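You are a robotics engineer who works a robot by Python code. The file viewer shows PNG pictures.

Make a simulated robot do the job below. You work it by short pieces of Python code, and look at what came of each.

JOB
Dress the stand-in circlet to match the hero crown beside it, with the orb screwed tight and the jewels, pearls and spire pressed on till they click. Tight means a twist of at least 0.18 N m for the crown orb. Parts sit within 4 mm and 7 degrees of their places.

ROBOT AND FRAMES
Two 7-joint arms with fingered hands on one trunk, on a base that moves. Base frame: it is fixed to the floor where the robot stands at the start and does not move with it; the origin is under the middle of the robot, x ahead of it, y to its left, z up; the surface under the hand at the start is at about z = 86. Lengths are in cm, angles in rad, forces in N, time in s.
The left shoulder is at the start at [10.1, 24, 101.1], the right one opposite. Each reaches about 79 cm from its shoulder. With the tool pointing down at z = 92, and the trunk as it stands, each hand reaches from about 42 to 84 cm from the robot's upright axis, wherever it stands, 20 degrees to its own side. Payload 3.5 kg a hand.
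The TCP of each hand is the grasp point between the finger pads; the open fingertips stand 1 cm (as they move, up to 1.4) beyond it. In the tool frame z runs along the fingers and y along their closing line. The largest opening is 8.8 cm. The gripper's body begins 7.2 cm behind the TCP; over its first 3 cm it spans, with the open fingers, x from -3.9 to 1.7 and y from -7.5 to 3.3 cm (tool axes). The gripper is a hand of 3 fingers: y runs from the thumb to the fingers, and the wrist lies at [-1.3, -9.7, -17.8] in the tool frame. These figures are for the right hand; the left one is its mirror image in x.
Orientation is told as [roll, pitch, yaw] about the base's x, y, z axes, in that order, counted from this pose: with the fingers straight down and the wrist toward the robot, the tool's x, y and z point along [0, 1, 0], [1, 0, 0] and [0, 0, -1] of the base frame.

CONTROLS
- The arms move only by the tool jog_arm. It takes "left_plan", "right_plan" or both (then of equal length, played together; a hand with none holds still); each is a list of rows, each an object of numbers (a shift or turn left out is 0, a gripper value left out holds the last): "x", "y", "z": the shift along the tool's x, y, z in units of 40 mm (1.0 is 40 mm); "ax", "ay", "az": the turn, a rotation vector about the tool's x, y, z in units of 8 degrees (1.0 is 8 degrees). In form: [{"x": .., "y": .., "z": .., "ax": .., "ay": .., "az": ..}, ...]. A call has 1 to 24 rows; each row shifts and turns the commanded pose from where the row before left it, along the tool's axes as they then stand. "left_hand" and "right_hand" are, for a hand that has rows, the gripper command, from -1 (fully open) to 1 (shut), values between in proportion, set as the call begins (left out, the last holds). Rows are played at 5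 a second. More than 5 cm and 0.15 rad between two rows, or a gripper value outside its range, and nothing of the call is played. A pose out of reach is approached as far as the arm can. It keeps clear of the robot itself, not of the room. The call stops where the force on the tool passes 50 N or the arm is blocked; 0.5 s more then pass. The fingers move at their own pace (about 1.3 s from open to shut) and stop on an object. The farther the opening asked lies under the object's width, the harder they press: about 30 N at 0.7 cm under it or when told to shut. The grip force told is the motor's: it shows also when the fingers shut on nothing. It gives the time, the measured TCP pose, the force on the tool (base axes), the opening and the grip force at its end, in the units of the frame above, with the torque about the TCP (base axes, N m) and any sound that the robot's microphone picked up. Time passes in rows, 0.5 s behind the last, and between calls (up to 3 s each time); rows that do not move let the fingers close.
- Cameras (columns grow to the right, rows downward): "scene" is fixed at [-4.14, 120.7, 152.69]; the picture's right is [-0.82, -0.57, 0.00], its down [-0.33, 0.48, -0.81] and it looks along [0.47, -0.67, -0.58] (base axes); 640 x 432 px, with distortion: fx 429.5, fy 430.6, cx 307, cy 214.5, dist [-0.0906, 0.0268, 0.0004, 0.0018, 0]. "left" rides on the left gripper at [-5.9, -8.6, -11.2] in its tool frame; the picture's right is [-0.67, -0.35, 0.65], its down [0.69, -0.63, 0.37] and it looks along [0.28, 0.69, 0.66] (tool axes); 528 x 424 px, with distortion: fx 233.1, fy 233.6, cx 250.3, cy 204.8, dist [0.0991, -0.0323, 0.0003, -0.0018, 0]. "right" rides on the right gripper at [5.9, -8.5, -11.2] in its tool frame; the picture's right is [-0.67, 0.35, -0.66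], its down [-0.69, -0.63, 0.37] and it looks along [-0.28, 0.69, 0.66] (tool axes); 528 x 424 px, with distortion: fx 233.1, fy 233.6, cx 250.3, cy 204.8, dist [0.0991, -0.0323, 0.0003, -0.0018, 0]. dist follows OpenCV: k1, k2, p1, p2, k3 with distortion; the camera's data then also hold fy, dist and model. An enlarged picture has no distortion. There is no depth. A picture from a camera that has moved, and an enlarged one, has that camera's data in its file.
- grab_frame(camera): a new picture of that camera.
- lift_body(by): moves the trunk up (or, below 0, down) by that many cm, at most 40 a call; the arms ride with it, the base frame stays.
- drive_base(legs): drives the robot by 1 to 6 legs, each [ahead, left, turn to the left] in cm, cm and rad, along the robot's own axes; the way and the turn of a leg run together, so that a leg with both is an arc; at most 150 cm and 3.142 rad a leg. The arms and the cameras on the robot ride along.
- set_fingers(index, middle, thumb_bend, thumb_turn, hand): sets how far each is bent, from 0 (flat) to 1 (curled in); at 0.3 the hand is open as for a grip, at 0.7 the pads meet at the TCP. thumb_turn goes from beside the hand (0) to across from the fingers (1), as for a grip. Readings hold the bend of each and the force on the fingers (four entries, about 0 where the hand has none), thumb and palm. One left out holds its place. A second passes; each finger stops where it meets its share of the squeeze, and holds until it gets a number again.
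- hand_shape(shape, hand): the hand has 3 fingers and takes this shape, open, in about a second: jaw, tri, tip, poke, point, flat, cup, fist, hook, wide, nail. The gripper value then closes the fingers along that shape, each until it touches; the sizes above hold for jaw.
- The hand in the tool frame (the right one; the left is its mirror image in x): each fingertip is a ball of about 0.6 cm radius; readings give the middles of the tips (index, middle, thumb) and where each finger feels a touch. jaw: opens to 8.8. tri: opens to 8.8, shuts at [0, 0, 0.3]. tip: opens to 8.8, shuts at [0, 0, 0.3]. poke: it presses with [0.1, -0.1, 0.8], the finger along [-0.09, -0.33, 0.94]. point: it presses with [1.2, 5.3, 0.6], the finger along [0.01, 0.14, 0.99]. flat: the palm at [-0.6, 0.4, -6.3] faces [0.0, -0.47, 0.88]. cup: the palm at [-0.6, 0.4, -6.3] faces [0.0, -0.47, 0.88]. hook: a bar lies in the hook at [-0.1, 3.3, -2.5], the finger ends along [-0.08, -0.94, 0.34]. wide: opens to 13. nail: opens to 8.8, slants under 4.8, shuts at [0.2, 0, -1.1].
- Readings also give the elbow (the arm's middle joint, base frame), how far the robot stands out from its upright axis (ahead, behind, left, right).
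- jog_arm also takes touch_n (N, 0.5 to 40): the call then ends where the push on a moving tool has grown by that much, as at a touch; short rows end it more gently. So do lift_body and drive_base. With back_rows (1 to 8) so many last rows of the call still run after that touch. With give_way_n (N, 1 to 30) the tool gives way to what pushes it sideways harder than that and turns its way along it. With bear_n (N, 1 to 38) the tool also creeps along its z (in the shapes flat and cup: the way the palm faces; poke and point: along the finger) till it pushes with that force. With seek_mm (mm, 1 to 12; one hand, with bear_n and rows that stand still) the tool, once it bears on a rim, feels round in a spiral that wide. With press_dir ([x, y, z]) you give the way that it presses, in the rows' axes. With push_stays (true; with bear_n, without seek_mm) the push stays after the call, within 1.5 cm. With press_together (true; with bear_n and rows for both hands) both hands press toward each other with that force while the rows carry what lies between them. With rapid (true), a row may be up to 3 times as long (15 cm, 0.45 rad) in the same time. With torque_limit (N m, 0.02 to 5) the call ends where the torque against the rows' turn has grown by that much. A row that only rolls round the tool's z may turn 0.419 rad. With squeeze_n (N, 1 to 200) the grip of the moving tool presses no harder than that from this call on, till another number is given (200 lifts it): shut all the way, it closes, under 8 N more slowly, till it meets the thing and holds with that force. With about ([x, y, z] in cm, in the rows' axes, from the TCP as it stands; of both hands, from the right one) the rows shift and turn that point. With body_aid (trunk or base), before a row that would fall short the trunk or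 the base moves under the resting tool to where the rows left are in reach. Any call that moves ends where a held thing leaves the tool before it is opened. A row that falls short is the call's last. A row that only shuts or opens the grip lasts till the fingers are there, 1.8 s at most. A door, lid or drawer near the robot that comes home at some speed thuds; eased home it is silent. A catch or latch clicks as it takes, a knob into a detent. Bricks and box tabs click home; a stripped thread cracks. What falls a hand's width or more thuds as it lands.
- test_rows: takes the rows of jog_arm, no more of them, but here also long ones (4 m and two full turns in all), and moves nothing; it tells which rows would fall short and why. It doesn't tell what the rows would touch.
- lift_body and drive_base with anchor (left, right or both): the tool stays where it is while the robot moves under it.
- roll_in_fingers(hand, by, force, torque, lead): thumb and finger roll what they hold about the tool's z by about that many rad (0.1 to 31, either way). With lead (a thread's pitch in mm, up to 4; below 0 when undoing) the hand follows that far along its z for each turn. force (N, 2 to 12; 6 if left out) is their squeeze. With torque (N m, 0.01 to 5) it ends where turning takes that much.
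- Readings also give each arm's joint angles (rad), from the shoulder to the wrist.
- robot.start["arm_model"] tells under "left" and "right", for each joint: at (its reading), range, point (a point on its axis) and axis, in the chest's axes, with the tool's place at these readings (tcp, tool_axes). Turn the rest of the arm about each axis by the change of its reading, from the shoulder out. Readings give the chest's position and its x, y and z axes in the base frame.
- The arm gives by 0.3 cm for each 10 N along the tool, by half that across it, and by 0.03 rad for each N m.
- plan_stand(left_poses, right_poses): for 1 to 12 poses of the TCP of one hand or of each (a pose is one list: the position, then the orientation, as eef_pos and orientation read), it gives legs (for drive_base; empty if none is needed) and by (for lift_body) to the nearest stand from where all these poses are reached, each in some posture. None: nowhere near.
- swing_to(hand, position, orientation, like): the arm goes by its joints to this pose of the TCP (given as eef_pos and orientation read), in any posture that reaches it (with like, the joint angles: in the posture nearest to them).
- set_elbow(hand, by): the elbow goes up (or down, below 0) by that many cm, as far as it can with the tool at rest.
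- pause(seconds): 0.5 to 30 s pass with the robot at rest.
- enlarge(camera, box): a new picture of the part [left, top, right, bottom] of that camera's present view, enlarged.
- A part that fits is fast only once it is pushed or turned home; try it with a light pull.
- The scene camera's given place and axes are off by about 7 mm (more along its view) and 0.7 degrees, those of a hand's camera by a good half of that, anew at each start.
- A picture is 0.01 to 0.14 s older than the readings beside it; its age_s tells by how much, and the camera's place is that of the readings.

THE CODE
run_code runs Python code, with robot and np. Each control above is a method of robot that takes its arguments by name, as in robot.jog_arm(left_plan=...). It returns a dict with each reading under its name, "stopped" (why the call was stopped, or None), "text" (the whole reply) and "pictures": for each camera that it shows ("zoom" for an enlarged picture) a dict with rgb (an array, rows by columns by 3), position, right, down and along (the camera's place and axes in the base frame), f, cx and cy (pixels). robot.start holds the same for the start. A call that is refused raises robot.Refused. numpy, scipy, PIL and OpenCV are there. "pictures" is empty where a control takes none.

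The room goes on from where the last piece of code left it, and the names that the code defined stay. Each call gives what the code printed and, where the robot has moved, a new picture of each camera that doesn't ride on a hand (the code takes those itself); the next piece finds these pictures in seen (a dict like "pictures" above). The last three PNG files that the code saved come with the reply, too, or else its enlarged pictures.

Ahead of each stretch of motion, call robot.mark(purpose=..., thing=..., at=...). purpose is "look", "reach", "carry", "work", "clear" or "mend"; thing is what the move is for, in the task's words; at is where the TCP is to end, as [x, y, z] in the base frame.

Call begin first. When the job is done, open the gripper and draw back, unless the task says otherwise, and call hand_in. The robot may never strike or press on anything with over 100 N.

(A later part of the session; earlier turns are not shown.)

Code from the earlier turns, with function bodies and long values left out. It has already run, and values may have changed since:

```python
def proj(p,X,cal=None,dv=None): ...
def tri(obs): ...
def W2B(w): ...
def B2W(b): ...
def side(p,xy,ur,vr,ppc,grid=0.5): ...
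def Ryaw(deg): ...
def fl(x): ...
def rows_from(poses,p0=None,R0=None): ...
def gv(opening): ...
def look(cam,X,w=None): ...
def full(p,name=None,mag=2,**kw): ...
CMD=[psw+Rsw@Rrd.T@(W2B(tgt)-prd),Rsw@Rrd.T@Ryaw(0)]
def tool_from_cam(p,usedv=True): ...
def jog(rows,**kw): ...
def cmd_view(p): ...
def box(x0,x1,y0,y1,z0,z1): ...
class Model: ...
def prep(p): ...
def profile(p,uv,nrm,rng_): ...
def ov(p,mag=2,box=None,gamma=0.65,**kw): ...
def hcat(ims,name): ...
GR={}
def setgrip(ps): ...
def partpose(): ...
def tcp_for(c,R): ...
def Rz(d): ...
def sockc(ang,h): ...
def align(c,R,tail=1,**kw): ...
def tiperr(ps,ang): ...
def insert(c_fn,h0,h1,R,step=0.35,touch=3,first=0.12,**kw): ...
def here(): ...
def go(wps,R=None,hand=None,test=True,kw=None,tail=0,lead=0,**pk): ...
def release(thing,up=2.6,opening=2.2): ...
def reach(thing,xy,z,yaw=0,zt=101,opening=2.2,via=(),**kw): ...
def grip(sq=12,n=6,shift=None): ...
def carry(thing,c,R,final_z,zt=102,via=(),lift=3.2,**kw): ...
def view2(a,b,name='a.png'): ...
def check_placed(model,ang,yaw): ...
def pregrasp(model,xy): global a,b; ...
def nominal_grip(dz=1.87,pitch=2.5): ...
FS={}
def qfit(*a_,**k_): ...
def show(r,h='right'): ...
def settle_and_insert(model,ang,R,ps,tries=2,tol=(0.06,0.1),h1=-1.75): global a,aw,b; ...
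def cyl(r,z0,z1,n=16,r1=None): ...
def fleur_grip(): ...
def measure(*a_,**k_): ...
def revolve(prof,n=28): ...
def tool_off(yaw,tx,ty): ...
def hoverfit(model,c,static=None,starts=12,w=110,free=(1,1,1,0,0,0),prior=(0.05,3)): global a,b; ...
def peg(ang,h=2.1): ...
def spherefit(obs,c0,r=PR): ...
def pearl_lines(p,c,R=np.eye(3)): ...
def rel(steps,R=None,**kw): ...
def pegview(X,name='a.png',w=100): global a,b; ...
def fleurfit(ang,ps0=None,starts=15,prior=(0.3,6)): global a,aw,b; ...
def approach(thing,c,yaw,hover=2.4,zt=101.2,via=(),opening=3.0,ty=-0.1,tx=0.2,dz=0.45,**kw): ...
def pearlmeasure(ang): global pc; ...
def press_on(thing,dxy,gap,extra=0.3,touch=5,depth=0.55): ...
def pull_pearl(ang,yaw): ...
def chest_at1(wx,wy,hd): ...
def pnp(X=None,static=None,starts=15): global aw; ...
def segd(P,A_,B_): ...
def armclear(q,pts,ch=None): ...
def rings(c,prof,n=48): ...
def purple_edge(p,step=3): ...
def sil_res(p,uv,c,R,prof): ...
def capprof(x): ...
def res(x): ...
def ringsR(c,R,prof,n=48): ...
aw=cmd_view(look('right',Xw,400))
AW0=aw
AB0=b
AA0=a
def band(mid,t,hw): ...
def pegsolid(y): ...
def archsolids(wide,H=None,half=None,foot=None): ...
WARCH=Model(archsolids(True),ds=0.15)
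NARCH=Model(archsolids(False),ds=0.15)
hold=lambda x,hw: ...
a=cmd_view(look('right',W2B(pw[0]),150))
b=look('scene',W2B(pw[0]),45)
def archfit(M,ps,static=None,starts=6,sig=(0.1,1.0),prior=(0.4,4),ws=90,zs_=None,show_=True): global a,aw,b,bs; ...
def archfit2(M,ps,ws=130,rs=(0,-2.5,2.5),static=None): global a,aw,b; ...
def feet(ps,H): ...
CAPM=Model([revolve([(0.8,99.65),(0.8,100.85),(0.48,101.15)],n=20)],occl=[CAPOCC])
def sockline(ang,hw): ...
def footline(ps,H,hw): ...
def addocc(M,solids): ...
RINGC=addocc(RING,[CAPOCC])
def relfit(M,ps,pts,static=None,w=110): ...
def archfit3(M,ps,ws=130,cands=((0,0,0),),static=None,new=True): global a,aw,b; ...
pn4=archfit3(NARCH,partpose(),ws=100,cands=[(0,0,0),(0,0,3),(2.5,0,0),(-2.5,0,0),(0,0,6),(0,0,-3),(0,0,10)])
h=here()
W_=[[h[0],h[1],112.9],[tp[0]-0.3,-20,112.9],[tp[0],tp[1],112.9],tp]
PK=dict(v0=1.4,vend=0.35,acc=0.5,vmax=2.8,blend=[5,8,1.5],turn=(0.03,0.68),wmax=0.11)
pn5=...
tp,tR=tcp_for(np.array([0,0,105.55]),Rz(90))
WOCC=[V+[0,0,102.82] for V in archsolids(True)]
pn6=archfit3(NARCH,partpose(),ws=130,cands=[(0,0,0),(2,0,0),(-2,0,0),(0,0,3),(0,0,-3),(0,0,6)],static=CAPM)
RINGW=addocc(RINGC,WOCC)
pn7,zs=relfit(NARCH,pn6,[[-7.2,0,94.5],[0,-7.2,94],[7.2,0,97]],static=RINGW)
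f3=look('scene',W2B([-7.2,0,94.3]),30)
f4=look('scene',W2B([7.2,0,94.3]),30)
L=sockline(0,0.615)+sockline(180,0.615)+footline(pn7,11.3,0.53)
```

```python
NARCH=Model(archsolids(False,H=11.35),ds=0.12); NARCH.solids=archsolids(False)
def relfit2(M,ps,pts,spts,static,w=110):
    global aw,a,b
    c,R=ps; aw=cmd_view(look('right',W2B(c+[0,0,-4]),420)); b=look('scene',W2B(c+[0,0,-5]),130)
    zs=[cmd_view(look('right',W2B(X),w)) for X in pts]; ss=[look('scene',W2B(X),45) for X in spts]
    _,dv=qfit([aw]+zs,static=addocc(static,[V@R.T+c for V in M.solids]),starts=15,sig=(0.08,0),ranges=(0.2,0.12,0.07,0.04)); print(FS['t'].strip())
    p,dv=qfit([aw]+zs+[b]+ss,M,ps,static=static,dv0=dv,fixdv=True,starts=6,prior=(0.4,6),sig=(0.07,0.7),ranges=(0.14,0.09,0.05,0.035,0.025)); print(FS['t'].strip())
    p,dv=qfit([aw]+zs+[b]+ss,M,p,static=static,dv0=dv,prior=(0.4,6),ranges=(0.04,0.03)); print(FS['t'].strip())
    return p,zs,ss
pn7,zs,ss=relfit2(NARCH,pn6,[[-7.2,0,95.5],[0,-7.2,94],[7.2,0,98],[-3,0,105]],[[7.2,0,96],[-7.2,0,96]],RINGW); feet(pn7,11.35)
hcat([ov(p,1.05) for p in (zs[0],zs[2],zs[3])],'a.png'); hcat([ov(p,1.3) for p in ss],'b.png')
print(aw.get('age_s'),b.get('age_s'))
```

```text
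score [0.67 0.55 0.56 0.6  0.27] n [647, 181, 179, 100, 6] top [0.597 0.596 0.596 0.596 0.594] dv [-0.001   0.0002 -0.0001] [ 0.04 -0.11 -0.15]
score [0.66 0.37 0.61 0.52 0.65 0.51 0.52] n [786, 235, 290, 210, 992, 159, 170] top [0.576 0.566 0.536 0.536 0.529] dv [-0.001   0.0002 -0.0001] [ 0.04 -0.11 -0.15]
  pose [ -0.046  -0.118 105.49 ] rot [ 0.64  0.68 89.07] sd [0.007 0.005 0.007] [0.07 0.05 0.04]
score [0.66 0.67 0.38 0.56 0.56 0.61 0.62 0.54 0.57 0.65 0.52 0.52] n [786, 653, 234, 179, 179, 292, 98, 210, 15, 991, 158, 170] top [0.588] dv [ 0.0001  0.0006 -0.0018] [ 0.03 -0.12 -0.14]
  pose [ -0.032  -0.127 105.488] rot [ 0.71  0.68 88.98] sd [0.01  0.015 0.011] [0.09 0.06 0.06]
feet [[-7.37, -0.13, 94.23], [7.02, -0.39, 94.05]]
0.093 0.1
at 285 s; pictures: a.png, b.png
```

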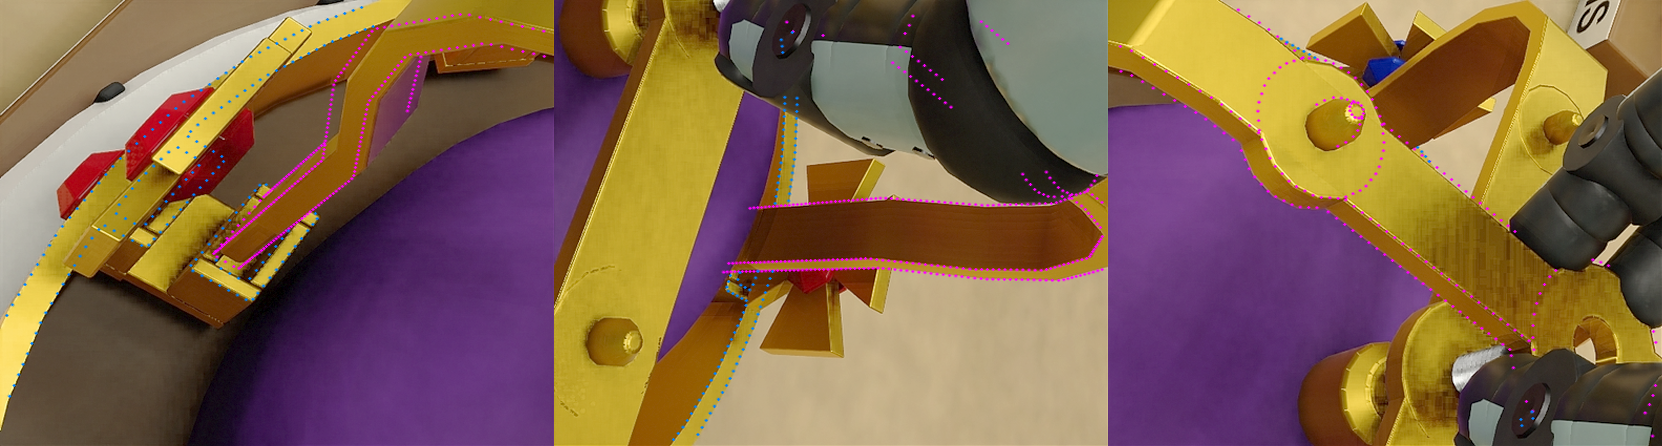

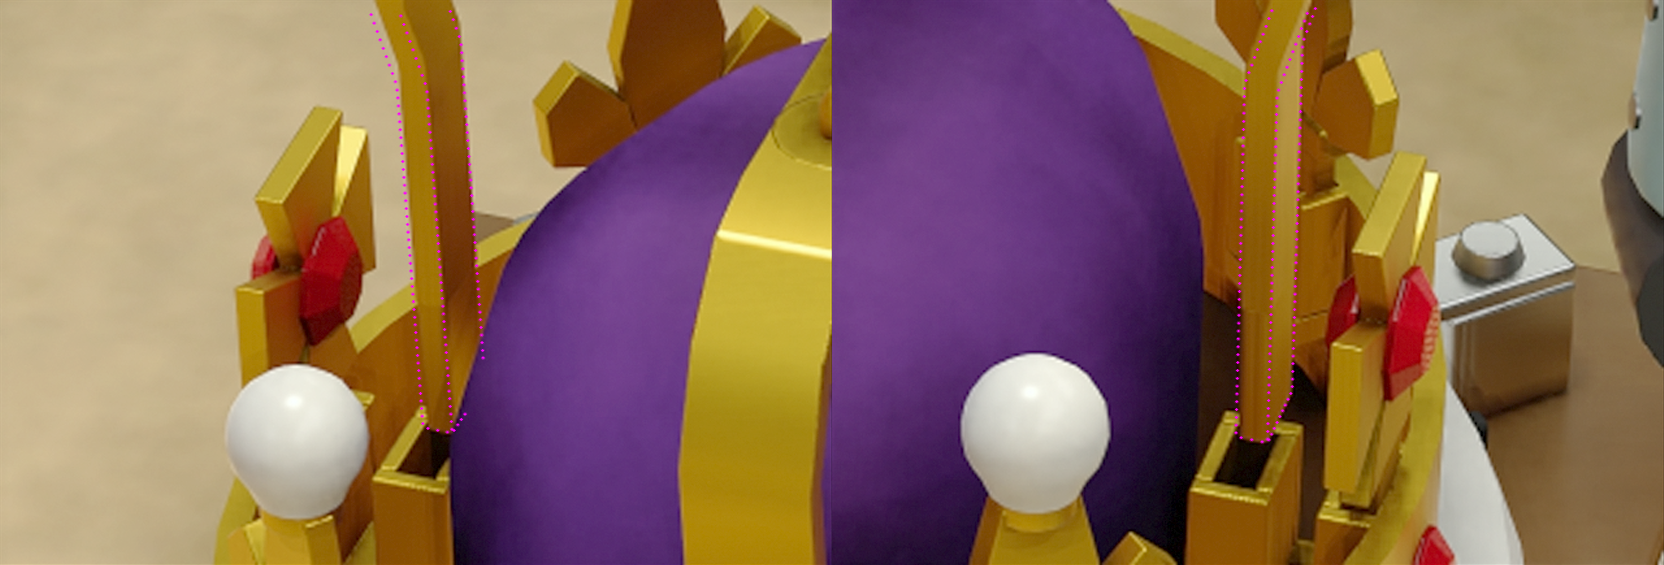

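```python
S_=archsolids(False,half=[(5.6,-0.2),(6.5,-0.42),(7.4,-1.35),(7.8,-2.6),(7.7,-4.1),(7.2,-5.9),(7.2,-11.35)])
hw=0.525
legs=[box(-hw,hw,s*7.2-0.19,s*7.2+0.19,-11.1,-6.1) for s in(1,-1)]
NA2=Model(legs+[box(-hw,hw,-5.5,5.5,-0.4,0)]+S_[13:],ds=0.08,occl=[V*[0.9,1,1] for V in S_[1:6]+S_[7:12]]); NA2.solids=S_
NA2k=(NA2.P[:,2]>-11.05)&~((NA2.P[:,2]>-6.2)&(NA2.P[:,2]<-6))&~((abs(NA2.P[:,1])>5.45)&(NA2.P[:,2]>-1))
for k in ['P','T','N1','N2','ID']: setattr(NA2,k,getattr(NA2,k)[NA2k])
dv=aw['dv']
pn8,dv=qfit([aw]+zs+[b]+ss,NA2,pn7,static=RINGW,dv0=dv,fixdv=True,starts=12,prior=(0.4,6),sig=(0.07,0.7),ranges=(0.14,0.09,0.05,0.035,0.025)); print(FS['t'].strip())
pn8,dv=qfit([aw]+zs+[b]+ss,NA2,pn8,static=RINGW,dv0=dv,prior=(0.4,6),ranges=(0.04,0.03)); print(FS['t'].strip()); feet(pn8,11.35)
hcat([ov(p,1.05) for p in (zs[0],zs[2],zs[3])],'a.png'); hcat([ov(p,1.3) for p in ss],'b.png')
# stud
STUD=Model([revolve([(0.3,0),(0.3,1.1),(0.2,1.22)],n=12),cyl(1.1,-0.4,0.004,n=24)],ds=0.08)
pw8,_=qfit([aw]+zs+[b],WARCH,(np.array([0,0,102.82]),np.eye(3)),static=addocc(CAPM,[V@pn8[1].T+pn8[0] for V in S_]),dv0=dv,fixdv=True,starts=5,prior=(0.2,3),sig=(0.05,0.5)); print(FS['t'].strip())
```

```text
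score [0.64 0.53 0.53 0.56 0.62 0.61 0.53] n [660, 159, 237, 283, 874, 179, 180] top [0.587 0.587 0.587 0.587 0.587] dv [ 0.0001  0.0006 -0.0018] [ 0.03 -0.12 -0.14]
  pose [ -0.022  -0.148 105.481] rot [ 0.81  0.61 88.9 ] sd [0.007 0.005 0.007] [0.07 0.05 0.06]
score [0.64 0.67 0.53 0.57 0.56 0.53 0.62 0.56 0.65 0.62 0.61 0.53] n [661, 665, 159, 183, 179, 240, 97, 282, 21, 875, 179, 180] top [0.596] dv [-0.0002  0.0003 -0.0009] [ 0.03 -0.12 -0.15]
  pose [ -0.027  -0.148 105.479] rot [ 0.79  0.57 88.93] sd [0.01  0.015 0.011] [0.1  0.06 0.07]
feet [[-7.38, -0.12, 94.23], [7.01, -0.39, 94.03]]
score [0.66 0.38 0.56 0.67 0.63] n [613, 161, 134, 251, 585] top [0.604 0.603 0.602 0.598 0.591] dv [-0.0002  0.0003 -0.0009] [ 0.03 -0.12 -0.15]
  pose [  0.024  -0.026 102.749] rot [-0.07  0.04  0.18] sd [0.008 0.008 0.013] [0.07 0.13 0.05]
at 285 s; pictures: a.png, b.png
```

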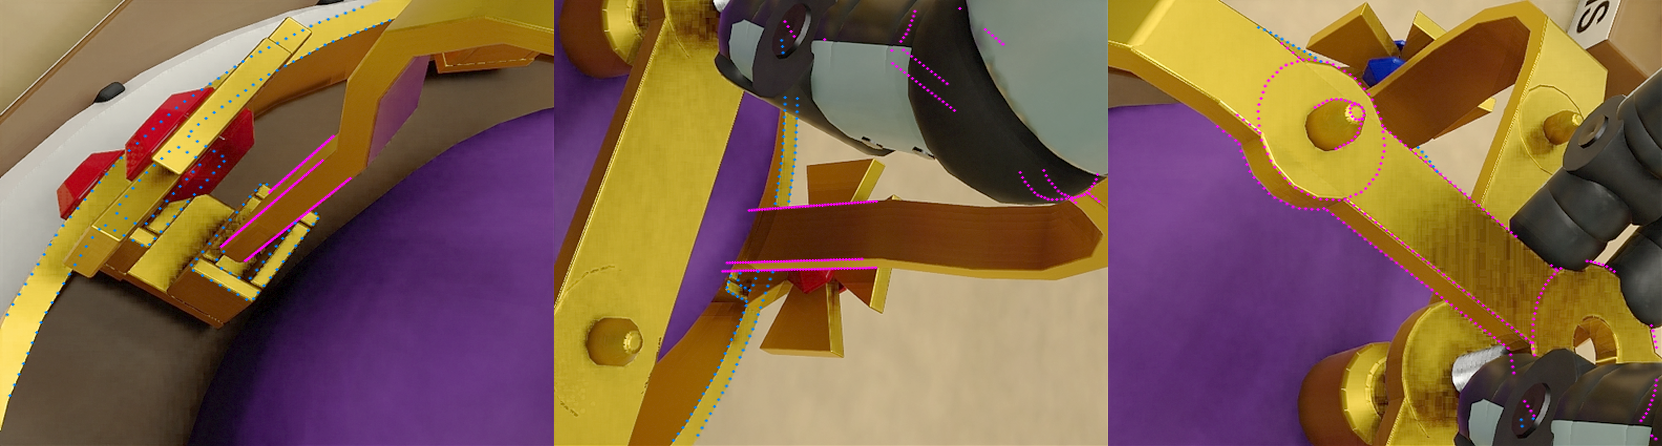

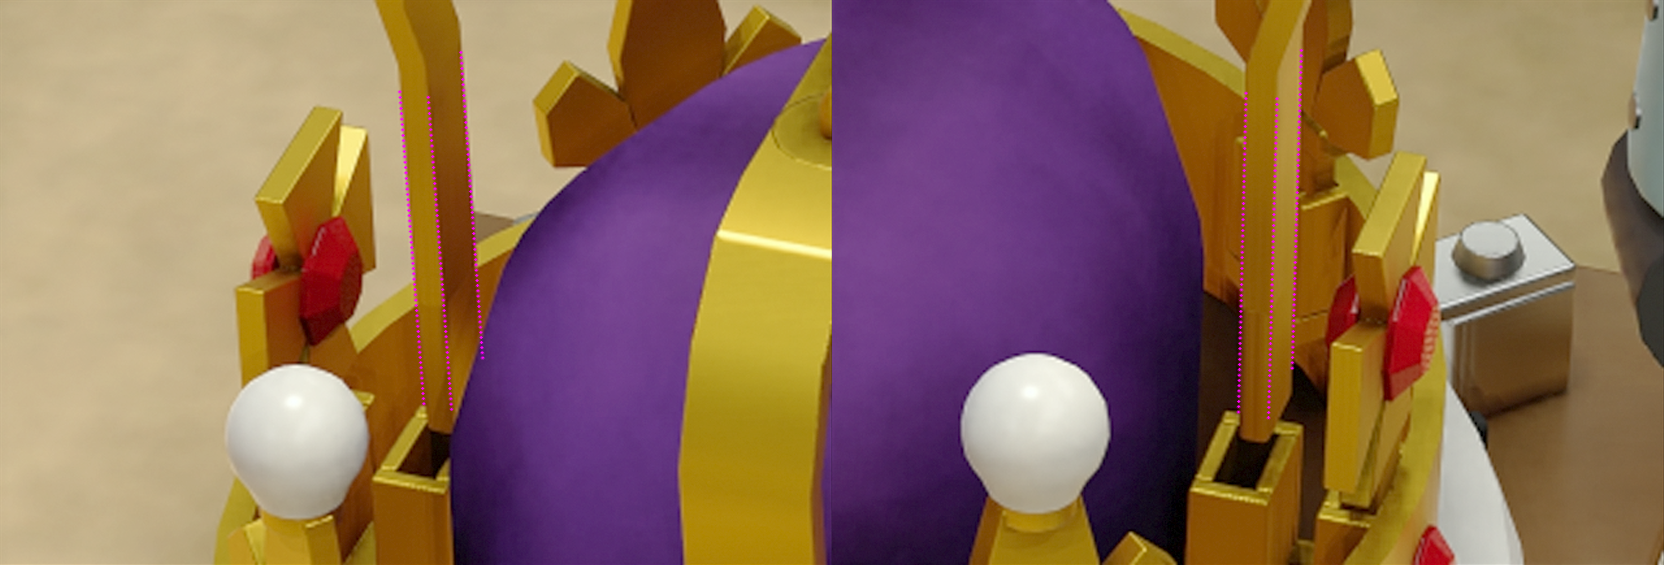

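```python
setgrip((pn8[0]+[0,0.03,0.03],pn8[1]))
r=align(np.array([0.01,-0.01,105.3]),Rz(90))
pn9,zs,ss=relfit2(NA2,partpose(),[[-7.2,0,95.5],[0,-7.2,94],[7.2,0,98],[-3,0,105]],[[7.2,0,96],[-7.2,0,96]],RINGW); feet(pn9,11.35)
hcat([ov(p,1.05) for p in (zs[0],zs[2],zs[3])],'a.png'); hcat([ov(p,1.3) for p in ss],'b.png')
```

```text
2 rows t 285.8 stop None W [ -0.52  -0.04 105.18] yaw 82.4 F [-0.4 -0.5 -1.6] open 1.28 grip 7.3 tips [[0.54, 0.99, 0.28], [-0.92, 1.39, 0.27], [0.02, -1.32, 0.25]] ff [3.0, 3.5, 6.0]
   cmd [ -0.69   0.02 105.45]
score [0.67 0.55 0.54 0.62 0.66] n [657, 179, 175, 98, 7] top [0.618 0.617 0.617 0.616 0.616] dv [-0.001  -0.0004 -0.0008] [ 0.06 -0.09 -0.08]
score [0.61 0.56 0.53 0.58 0.63 0.58 0.55] n [716, 159, 243, 298, 905, 180, 180] top [0.588 0.588 0.588 0.588 0.433] dv [-0.001  -0.0004 -0.0008] [ 0.06 -0.09 -0.08]
  pose [  0.021  -0.132 105.271] rot [ 0.07  0.23 90.09] sd [0.007 0.005 0.007] [0.07 0.05 0.06]
score [0.61 0.67 0.56 0.56 0.54 0.53 0.63 0.58 0.65 0.63 0.58 0.55] n [715, 674, 159, 179, 178, 243, 96, 299, 22, 905, 180, 180] top [0.596] dv [-0.0005 -0.0004 -0.0019] [ 0.05 -0.1  -0.07]
  pose [  0.023  -0.136 105.269] rot [ 0.09  0.22 90.02] sd [0.01  0.014 0.011] [0.1  0.06 0.07]
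feet [[-7.19, -0.18, 93.93], [7.21, -0.18, 93.91]]
at 286 s; pictures: scene, a.png, b.png
```

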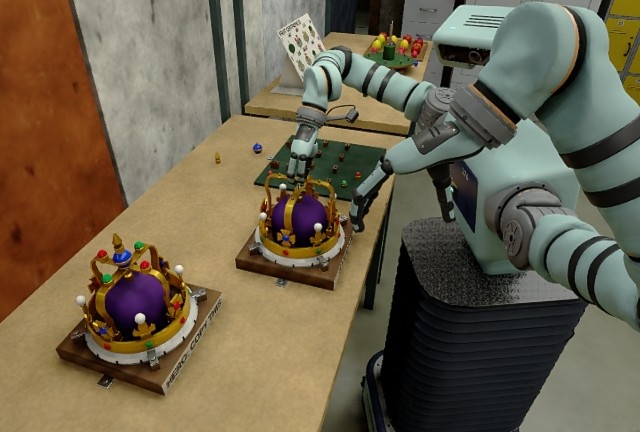

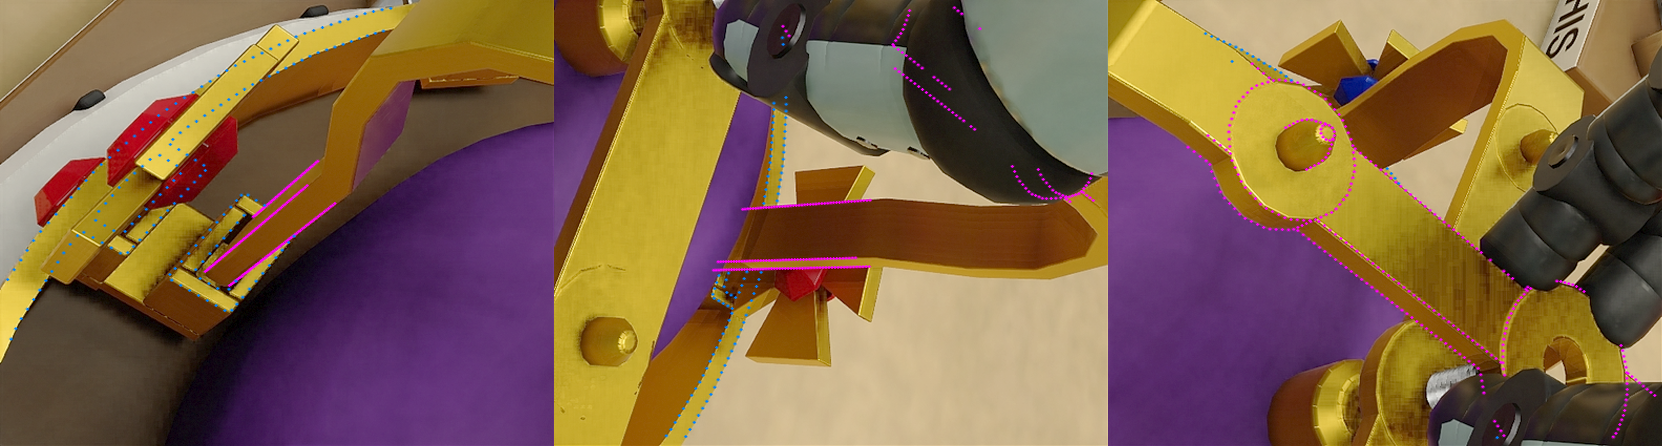

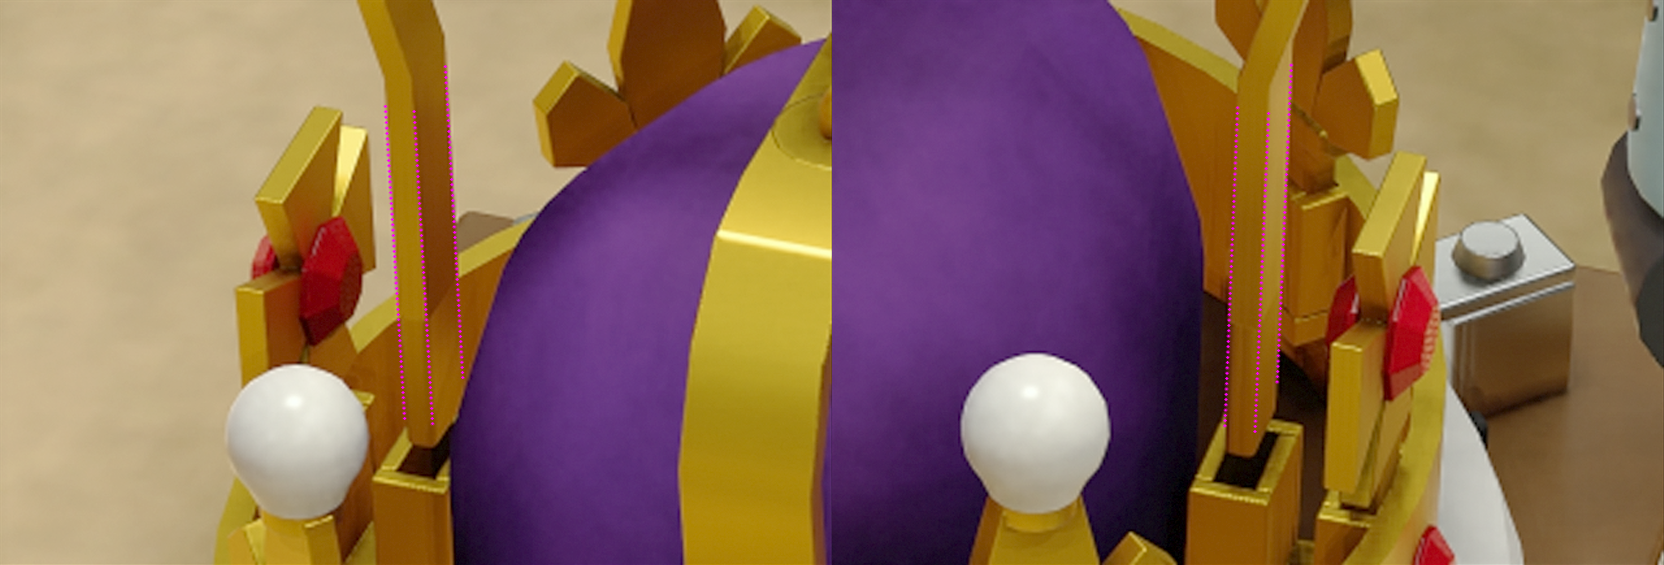

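```python
setgrip(pn9)
r=rel([[-0.0,0.15,-0.04],[0,0,-0.12],[0,0,-0.18],[0,0,-0.2],[0,0,-0.22],[0,0,-0.22],[0,0,-0.22],[0,0,-0.2],[0,0,-0.18],[0,0,-0.15]],touch_n=2.5)
pn10,zs,ss=relfit2(NA2,partpose(),[[-7.2,0,95.5],[0,-7.2,94],[7.2,0,98],[-1.5,0,103.5]],[[7.2,0,96],[-7.2,0,96],[0,0,103.5]],RINGW); feet(pn10,11.35)
hcat([full(p,None,1.3,step=0) for p in (zs[0],zs[3])],'a.png'); hcat([full(p,None,0.9,step=0) for p in ss],'b.png')
```

```text
10 rows t 288.4 stop stopped in row 10 (right hand): the force on the tool changed by as much as was asked; the commanded pose now lies on the row's line, as far along as the tool got W [ -0.54   0.13 103.74] yaw 82.4 F [ 0.2  0.4 -1.1] open 1.28 grip 7.0 tips [[0.54, 0.99, 0.28], [-0.88, 1.44, 0.33], [0.02, -1.32, 0.25]] ff [3.0, 4.1, 6.5]
   extra {'stopped in row 10 (right hand)': "the force on the tool changed by as much as was asked; the commanded pose now lies on the row's line, as far along as the tool got"}
   resync; planned [ -0.69   0.17 103.72] now [ -0.6    0.22 103.78]
score [0.66 0.52 0.56 0.46 0.53] n [746, 166, 138, 99, 61] top [0.508 0.482 0.482 0.481 0.481] dv [-0.0016 -0.0009 -0.0006] [-0.   -0.16 -0.01]
score [0.63 0.55 0.3  0.52 0.62 0.55 0.56 0.55] n [571, 136, 265, 314, 800, 146, 150, 444] top [0.546 0.545 0.432 0.432 0.409] dv [-0.0016 -0.0009 -0.0006] [-0.   -0.16 -0.01]
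  pose [ -0.023   0.061 103.707] rot [ 0.14  0.47 90.43] sd [0.006 0.005 0.004] [0.09 0.04 0.06]
score [0.63 0.66 0.59 0.54 0.57 0.31 0.54 0.53 0.57 0.62 0.55 0.56 0.55] n [571, 739, 136, 168, 143, 264, 102, 315, 53, 798, 146, 150, 444] top [0.566] dv [-0.0014 -0.0002 -0.0015] [-0.   -0.16 -0.06]
  pose [ -0.022   0.042 103.693] rot [ 0.13  0.35 90.46] sd [0.007 0.012 0.009] [0.1  0.05 0.07]
feet [[-7.25, -0.08, 92.36], [7.15, 0.03, 92.33]]
at 288 s; pictures: scene, a.png, b.png
```

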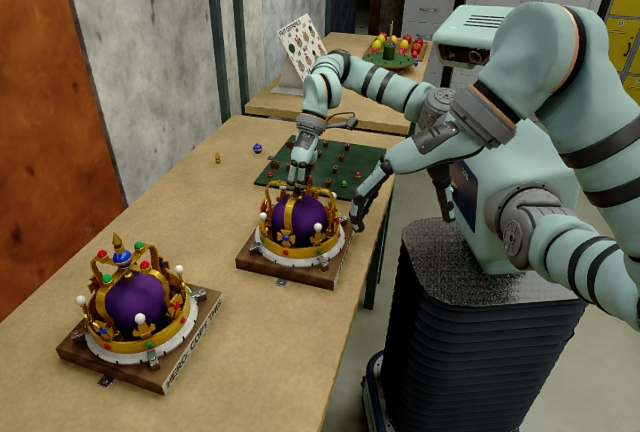

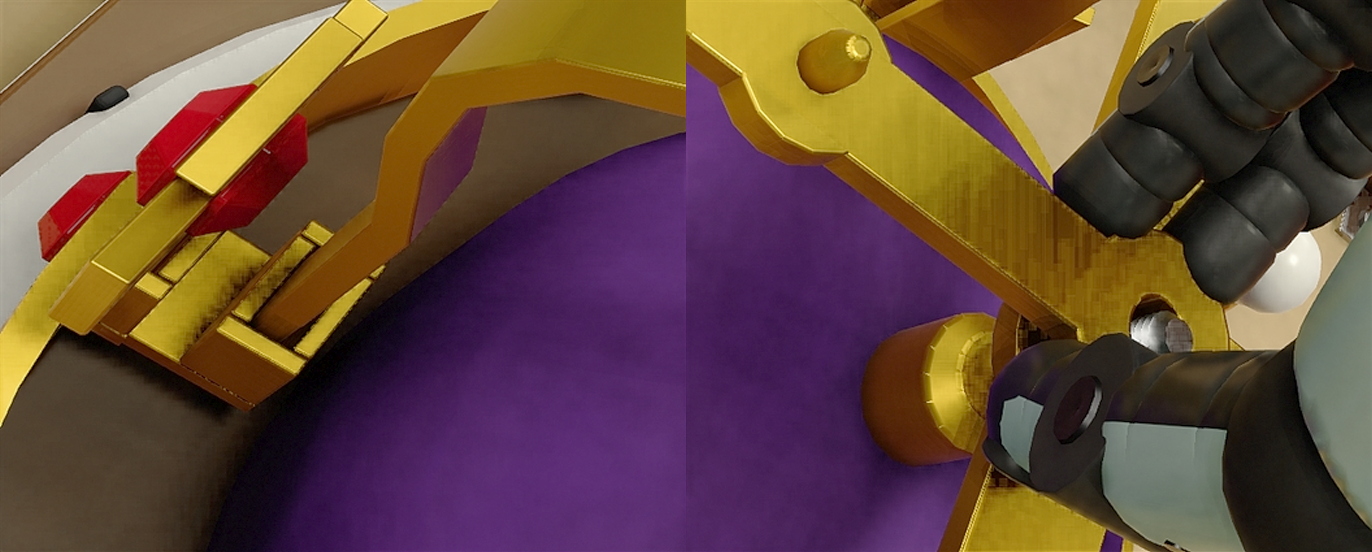

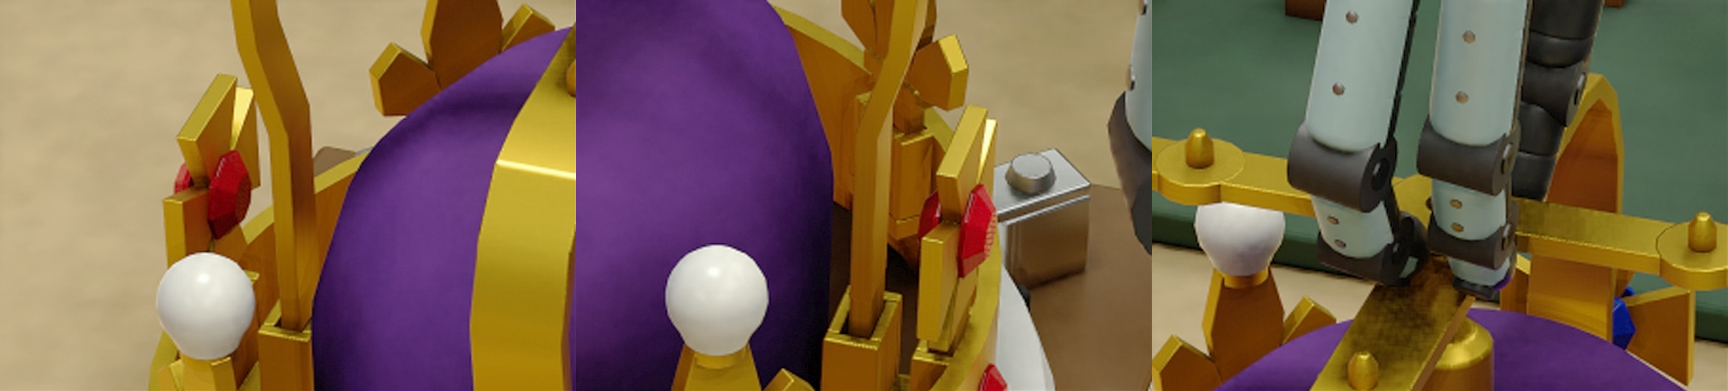

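```python
h=here(); robot.mark(purpose='clear',thing='narrow arch',at=fl(W2B(h+[0,0,3])))
r=jog(rows_from([(W2B(h+[0,0,dz]),CMD[1]) for dz in (0.03,0.08,0.2,0.7,1.7,3.0)]),right_hand=gv(3.0))
pn11,zs,ss=relfit2(NA2,(np.array([0,0,103.22]),Rz(90)),[[-7.2,0,95.5],[0,-7.2,94],[-1.5,0,103.5]],[[7.2,0,96],[-7.2,0,96],[0,0,103.5]],RINGW); feet(pn11,11.35)
hcat([full(zs[2],None,1.3,step=0),full(ss[2],None,1.3,step=0)],'a.png')
```

```text
6 rows t 291.1 stop None W [ -0.74   0.13 106.66] yaw 82.4 F [ 1.1  0.5 -0.1] open 2.89 grip 0.1 tips [[0.5, 2.01, 0.37], [-0.97, 2.09, 0.27], [0.02, -2.17, 0.31]] ff [0.1, 0.0, 0.0]
   cmd [ -0.6    0.22 106.78]
score [0.66 0.49 0.48 0.22] n [862, 230, 175, 42] top [0.527 0.47  0.469 0.468 0.468] dv [-0.0013 -0.0008  0.0008] [-0.05 -0.16  0.03]
score [0.61 0.56 0.45 0.61 0.52 0.55 0.57] n [690, 120, 404, 854, 135, 135, 530] top [0.565 0.564 0.563 0.562 0.553] dv [-0.0013 -0.0008  0.0008] [-0.05 -0.16  0.03]
  pose [ -0.012   0.081 103.257] rot [-0.28  1.42 90.6 ] sd [0.007 0.005 0.004] [0.12 0.05 0.07]
score [0.61 0.66 0.61 0.59 0.56 0.58 0.65 0.61 0.51 0.55 0.57] n [695, 858, 117, 224, 180, 405, 35, 824, 133, 132, 508] top [0.59] dv [-0.002  -0.0007 -0.0016] [-0.12 -0.12 -0.15]
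  pose [ -0.011   0.017 103.213] rot [-0.14  0.49 90.44] sd [0.007 0.013 0.009] [0.12 0.05 0.07]
feet [[-7.18, -0.14, 91.85], [7.22, -0.02, 91.88]]
at 291 s; pictures: scene, a.png
```

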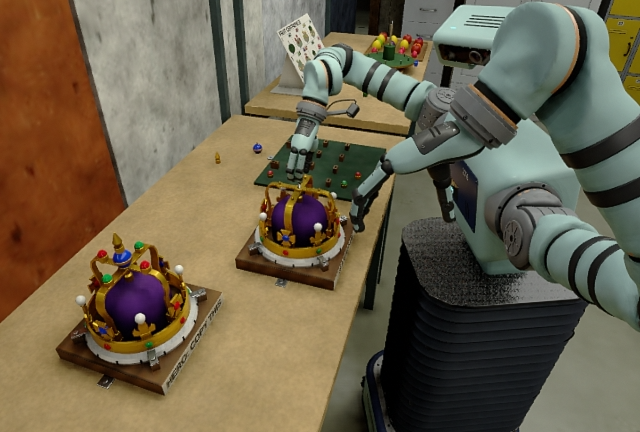

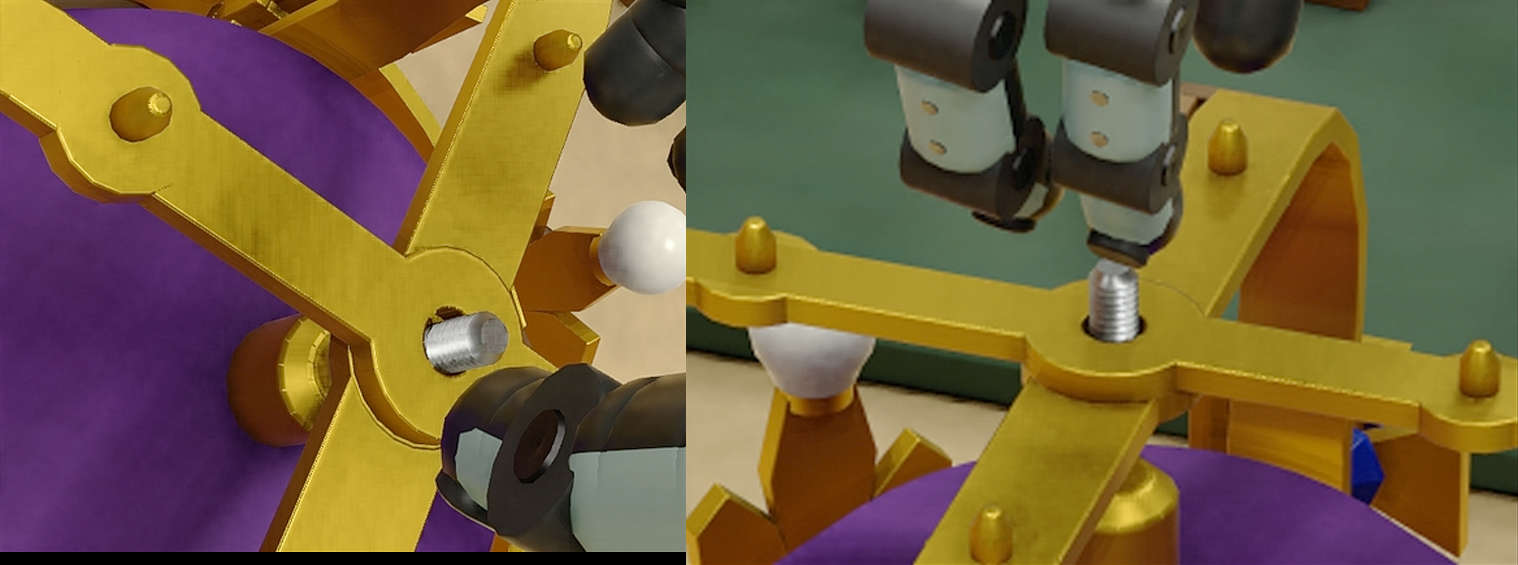

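```python
bo=look('scene',W2B([28.9,-42.5,88]),28); bsp=look('scene',W2B([38.33,-32.1,88]),28)
X,e=tri([(AA0,310,84),(AB0,102.5,228)]); print('orb peg tip',B2W(X),e)
oc=B2W(X)
hcat([side(bo,W2B(oc),(-2.2,2.2),(85.5,90.5),130,0.5),side(AA0,W2B(oc),(-2.2,2.2),(85.5,90.5),130,0.5)],'a.png')
X2,e=tri([(AW0,261.5,36.5),(bsp,*proj(bsp,W2B([38.33,-32.1,90.1])))]); print(B2W(X2),e)
hcat([full(bo,None,1.2),full(bsp,None,1.2,pts=[W2B([38.33,-32.1,90.1])])],'b.png')
bh=look('scene',W2B([21.06,32.95,106]),60); full(bh,'c.png',1.6)
```

```text
orb peg tip [ 28.77155942 -42.45906586  89.7221117 ] [ 0.5 -0.5  0.7  0.6]
[ 38.31013928 -32.06351674  90.12398634] [-0.5  0.4 -0.1 -0.1]
at 291 s; pictures: a.png, b.png, c.png
```

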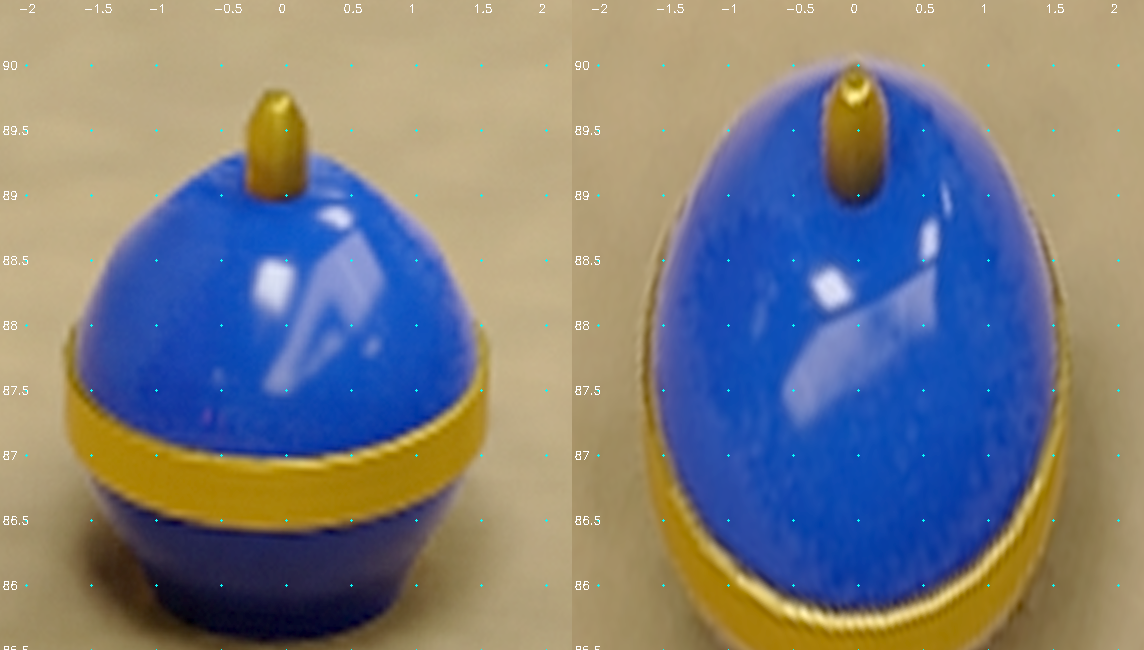

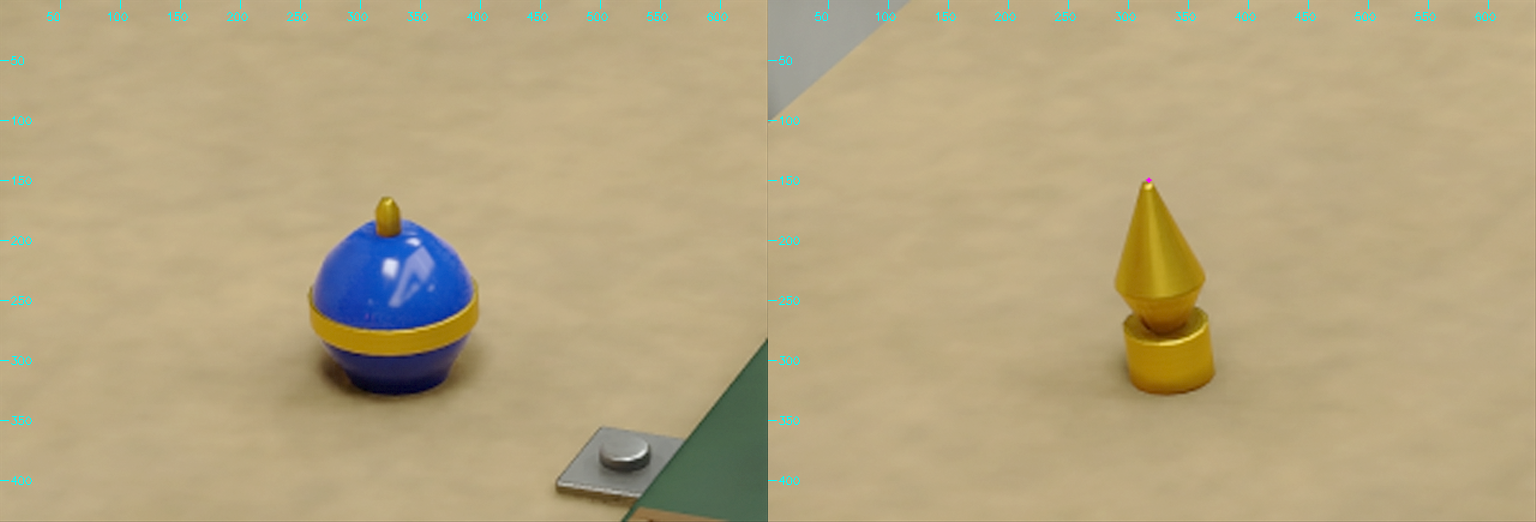

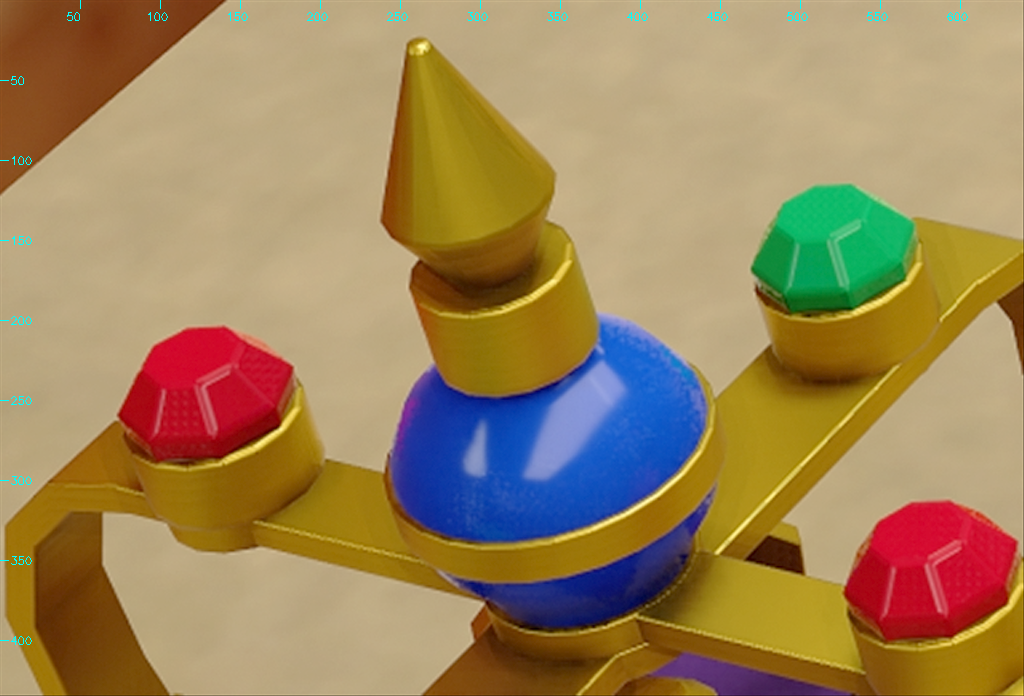

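```python
orbprof=[(1.0,0),(1.42,0.8),(1.55,1.25),(1.55,1.75),(1.42,2.15),(1.15,2.55),(0.7,2.85),(0.25,3.0)]
ORBS=[revolve(orbprof,n=32),cyl(1.63,1.24,1.74,n=32),revolve([(0.24,3.0),(0.24,3.4),(0.09,3.68)],n=12)]
ORB=Model(ORBS,ds=0.1)
po,_=qfit([bo,AA0],ORB,(np.array([28.8,-42.46,86.07]),np.eye(3)),starts=8,prior=(0.2,1),free=(1,1,0,0,0,0),fixdv=True,sig=(0.07,0)); print(FS['t'])
oc=po[0]
robot.mark(purpose='reach',thing='crown orb',at=fl(W2B(oc+[0,0,1.8])))
r=robot.hand_shape(shape='tip',hand='right'); show(r)
h=here()
r=go([[4,-7,107.2],[oc[0],oc[1],101],[oc[0],oc[1],91.6]],Ryaw(28),hand=gv(5.0),blend=[4,7],v0=1.0,vend=0.4,acc=1.0,turn=(0.03,0.75),tail=1)
a=cmd_view(look('right',W2B(oc+[0,0,3]),170)); b=look('scene',W2B(oc+[0,0,4]),50)
p2,_=qfit([a],ORB,po,starts=10,prior=(0.2,1),free=(1,1,0,0,0,0),fixdv=True,sig=(0.1,0),ranges=(0.25,0.14,0.09,0.05,0.03)); print(FS['t'])
print('tool-part',np.round(B2W(tool_from_cam(a,False)[0])-p2[0],2))
hcat([ov(a,1.4),full(b,None,1.3,step=0)],'a.png')
```

```text
score [0.69 0.67] n [247, 253] top [0.68 0.68 0.68 0.68 0.68] dv [0. 0. 0.] [0. 0. 0.]
  pose [ 28.854 -42.45   86.07 ] rot [0. 0. 0.] sd [0.008 0.009 0.   ] [0. 0. 0.]

t 291.9 stop None W [ -0.71   0.14 106.64] yaw 82.4 F [-0.3 -0.9 -0.2] open 7.6 grip 0.1 tips [[0.11, 4.93, 0.26], [-0.81, -0.3, -3.63], [-0.01, -5.05, 0.02]] ff [0.1, 0.0, 0.1]
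20 rows t 297.7 stop None W [ 28.75 -42.49  91.63] yaw 28.1 F [ 0.5 -0.3 -1. ] open 5.16 grip 0.2 tips [[-0.03, 3.09, 0.23], [-0.78, -0.25, -3.9], [0.01, -3.11, 0.34]] ff [0.0, 0.0, 0.0]
   cmd [ 28.85 -42.45  91.6 ]
score [0.68] n [249] top [0.684 0.684 0.684 0.683 0.683] dv [0. 0. 0.] [0. 0. 0.]
  pose [ 28.981 -42.442  86.07 ] rot [0. 0. 0.] sd [0.008 0.007 0.   ] [0. 0. 0.]

tool-part [-0.18 -0.02  5.5 ]
at 298 s; pictures: scene, a.png
```

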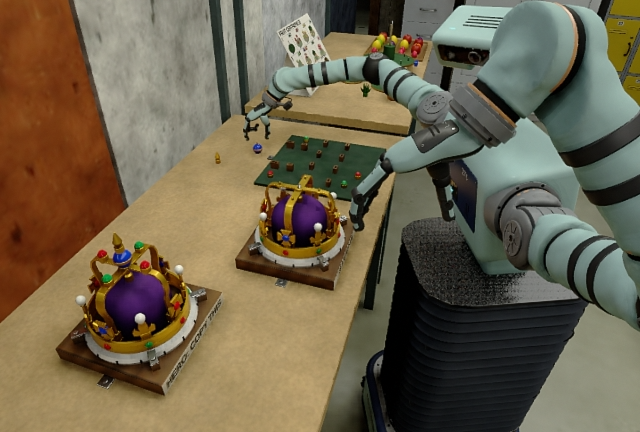

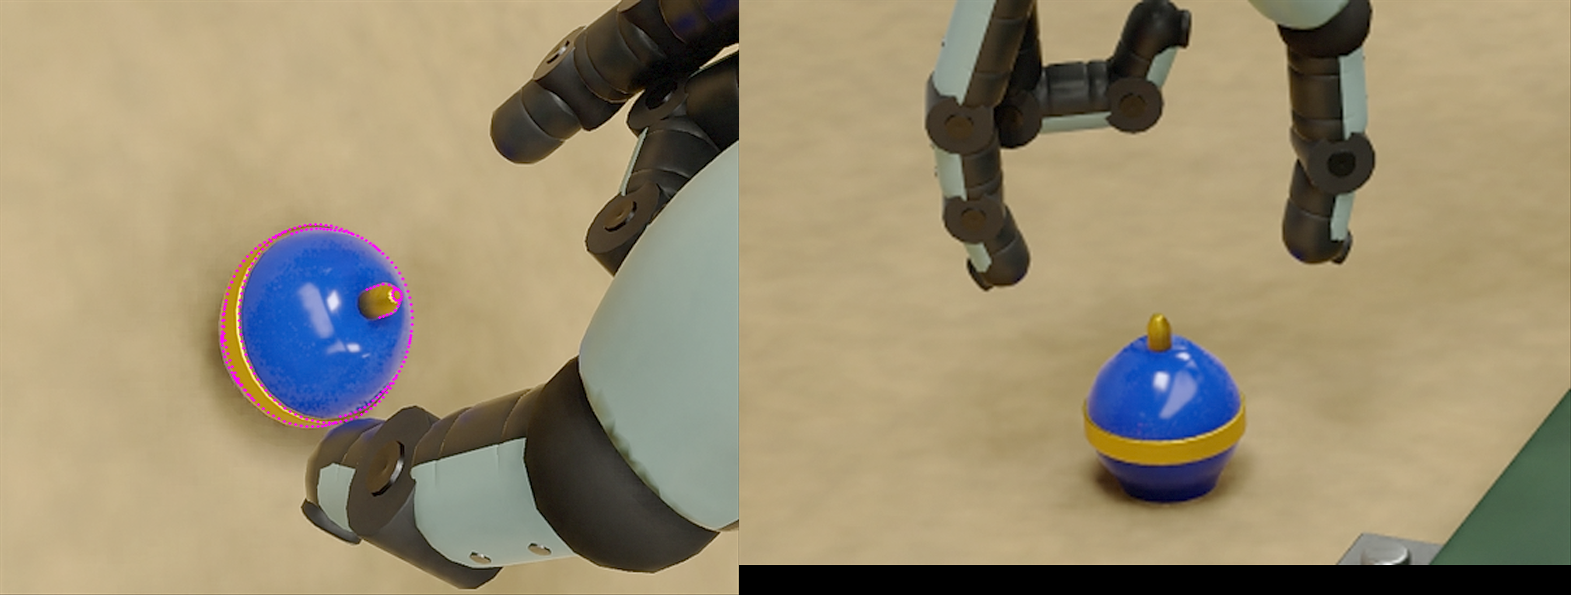

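```python
h=here(); t=np.array([h[0]+0.12,h[1]+0.02,87.87])
r=go([[t[0],t[1],h[2]-1.3],t],v0=0.6,vend=0.3,acc=0.5,blend=0.8,kw={'touch_n':4})
def orbhand(ps,free=(1,1,0,0,0,0),ws=40,prior=(0.2,1),sig=(0.1,0),both=False):
    global a,b
    X=W2B(ps[0]+[0,0,1.7]); a=cmd_view(look('right',X,170)); b=look('scene',X,ws)
    p2,_=qfit([a,b] if both else [a],ORB,ps,starts=12,prior=prior,free=free,fixdv=True,sig=sig,ranges=(0.25,0.14,0.09,0.05,0.03)); print(FS['t'].strip())
    tp,tR=tool_from_cam(a,False); print('band centre in tool frame',np.round(tR.T@(W2B(p2[0]+p2[1]@[0,0,1.49])-tp),2))
    hcat([ov(a,1.4),ov(b,1.3) if both else full(b,None,1.3,step=0)],'a.png'); return p2
p2=orbhand(po)
```

```text
5 rows t 299.6 stop None W [ 28.86 -42.58  87.65] yaw 28.1 F [-0.2  0.1  1. ] open 5.16 grip 0.0 tips [[-0.03, 3.09, 0.23], [-0.78, -0.25, -3.9], [0.01, -3.11, 0.34]] ff [0.1, 0.0, 0.0]
   cmd [ 28.97 -42.43  87.87]
score [0.7] n [235] top [0.703 0.703 0.703 0.703 0.703] dv [0. 0. 0.] [0. 0. 0.]
  pose [ 29.087 -42.445  86.07 ] rot [0. 0. 0.] sd [0.01  0.007 0.   ] [0. 0. 0.]
band centre in tool frame [-0.07  0.11  0.2 ]
at 300 s; pictures: scene, a.png
```

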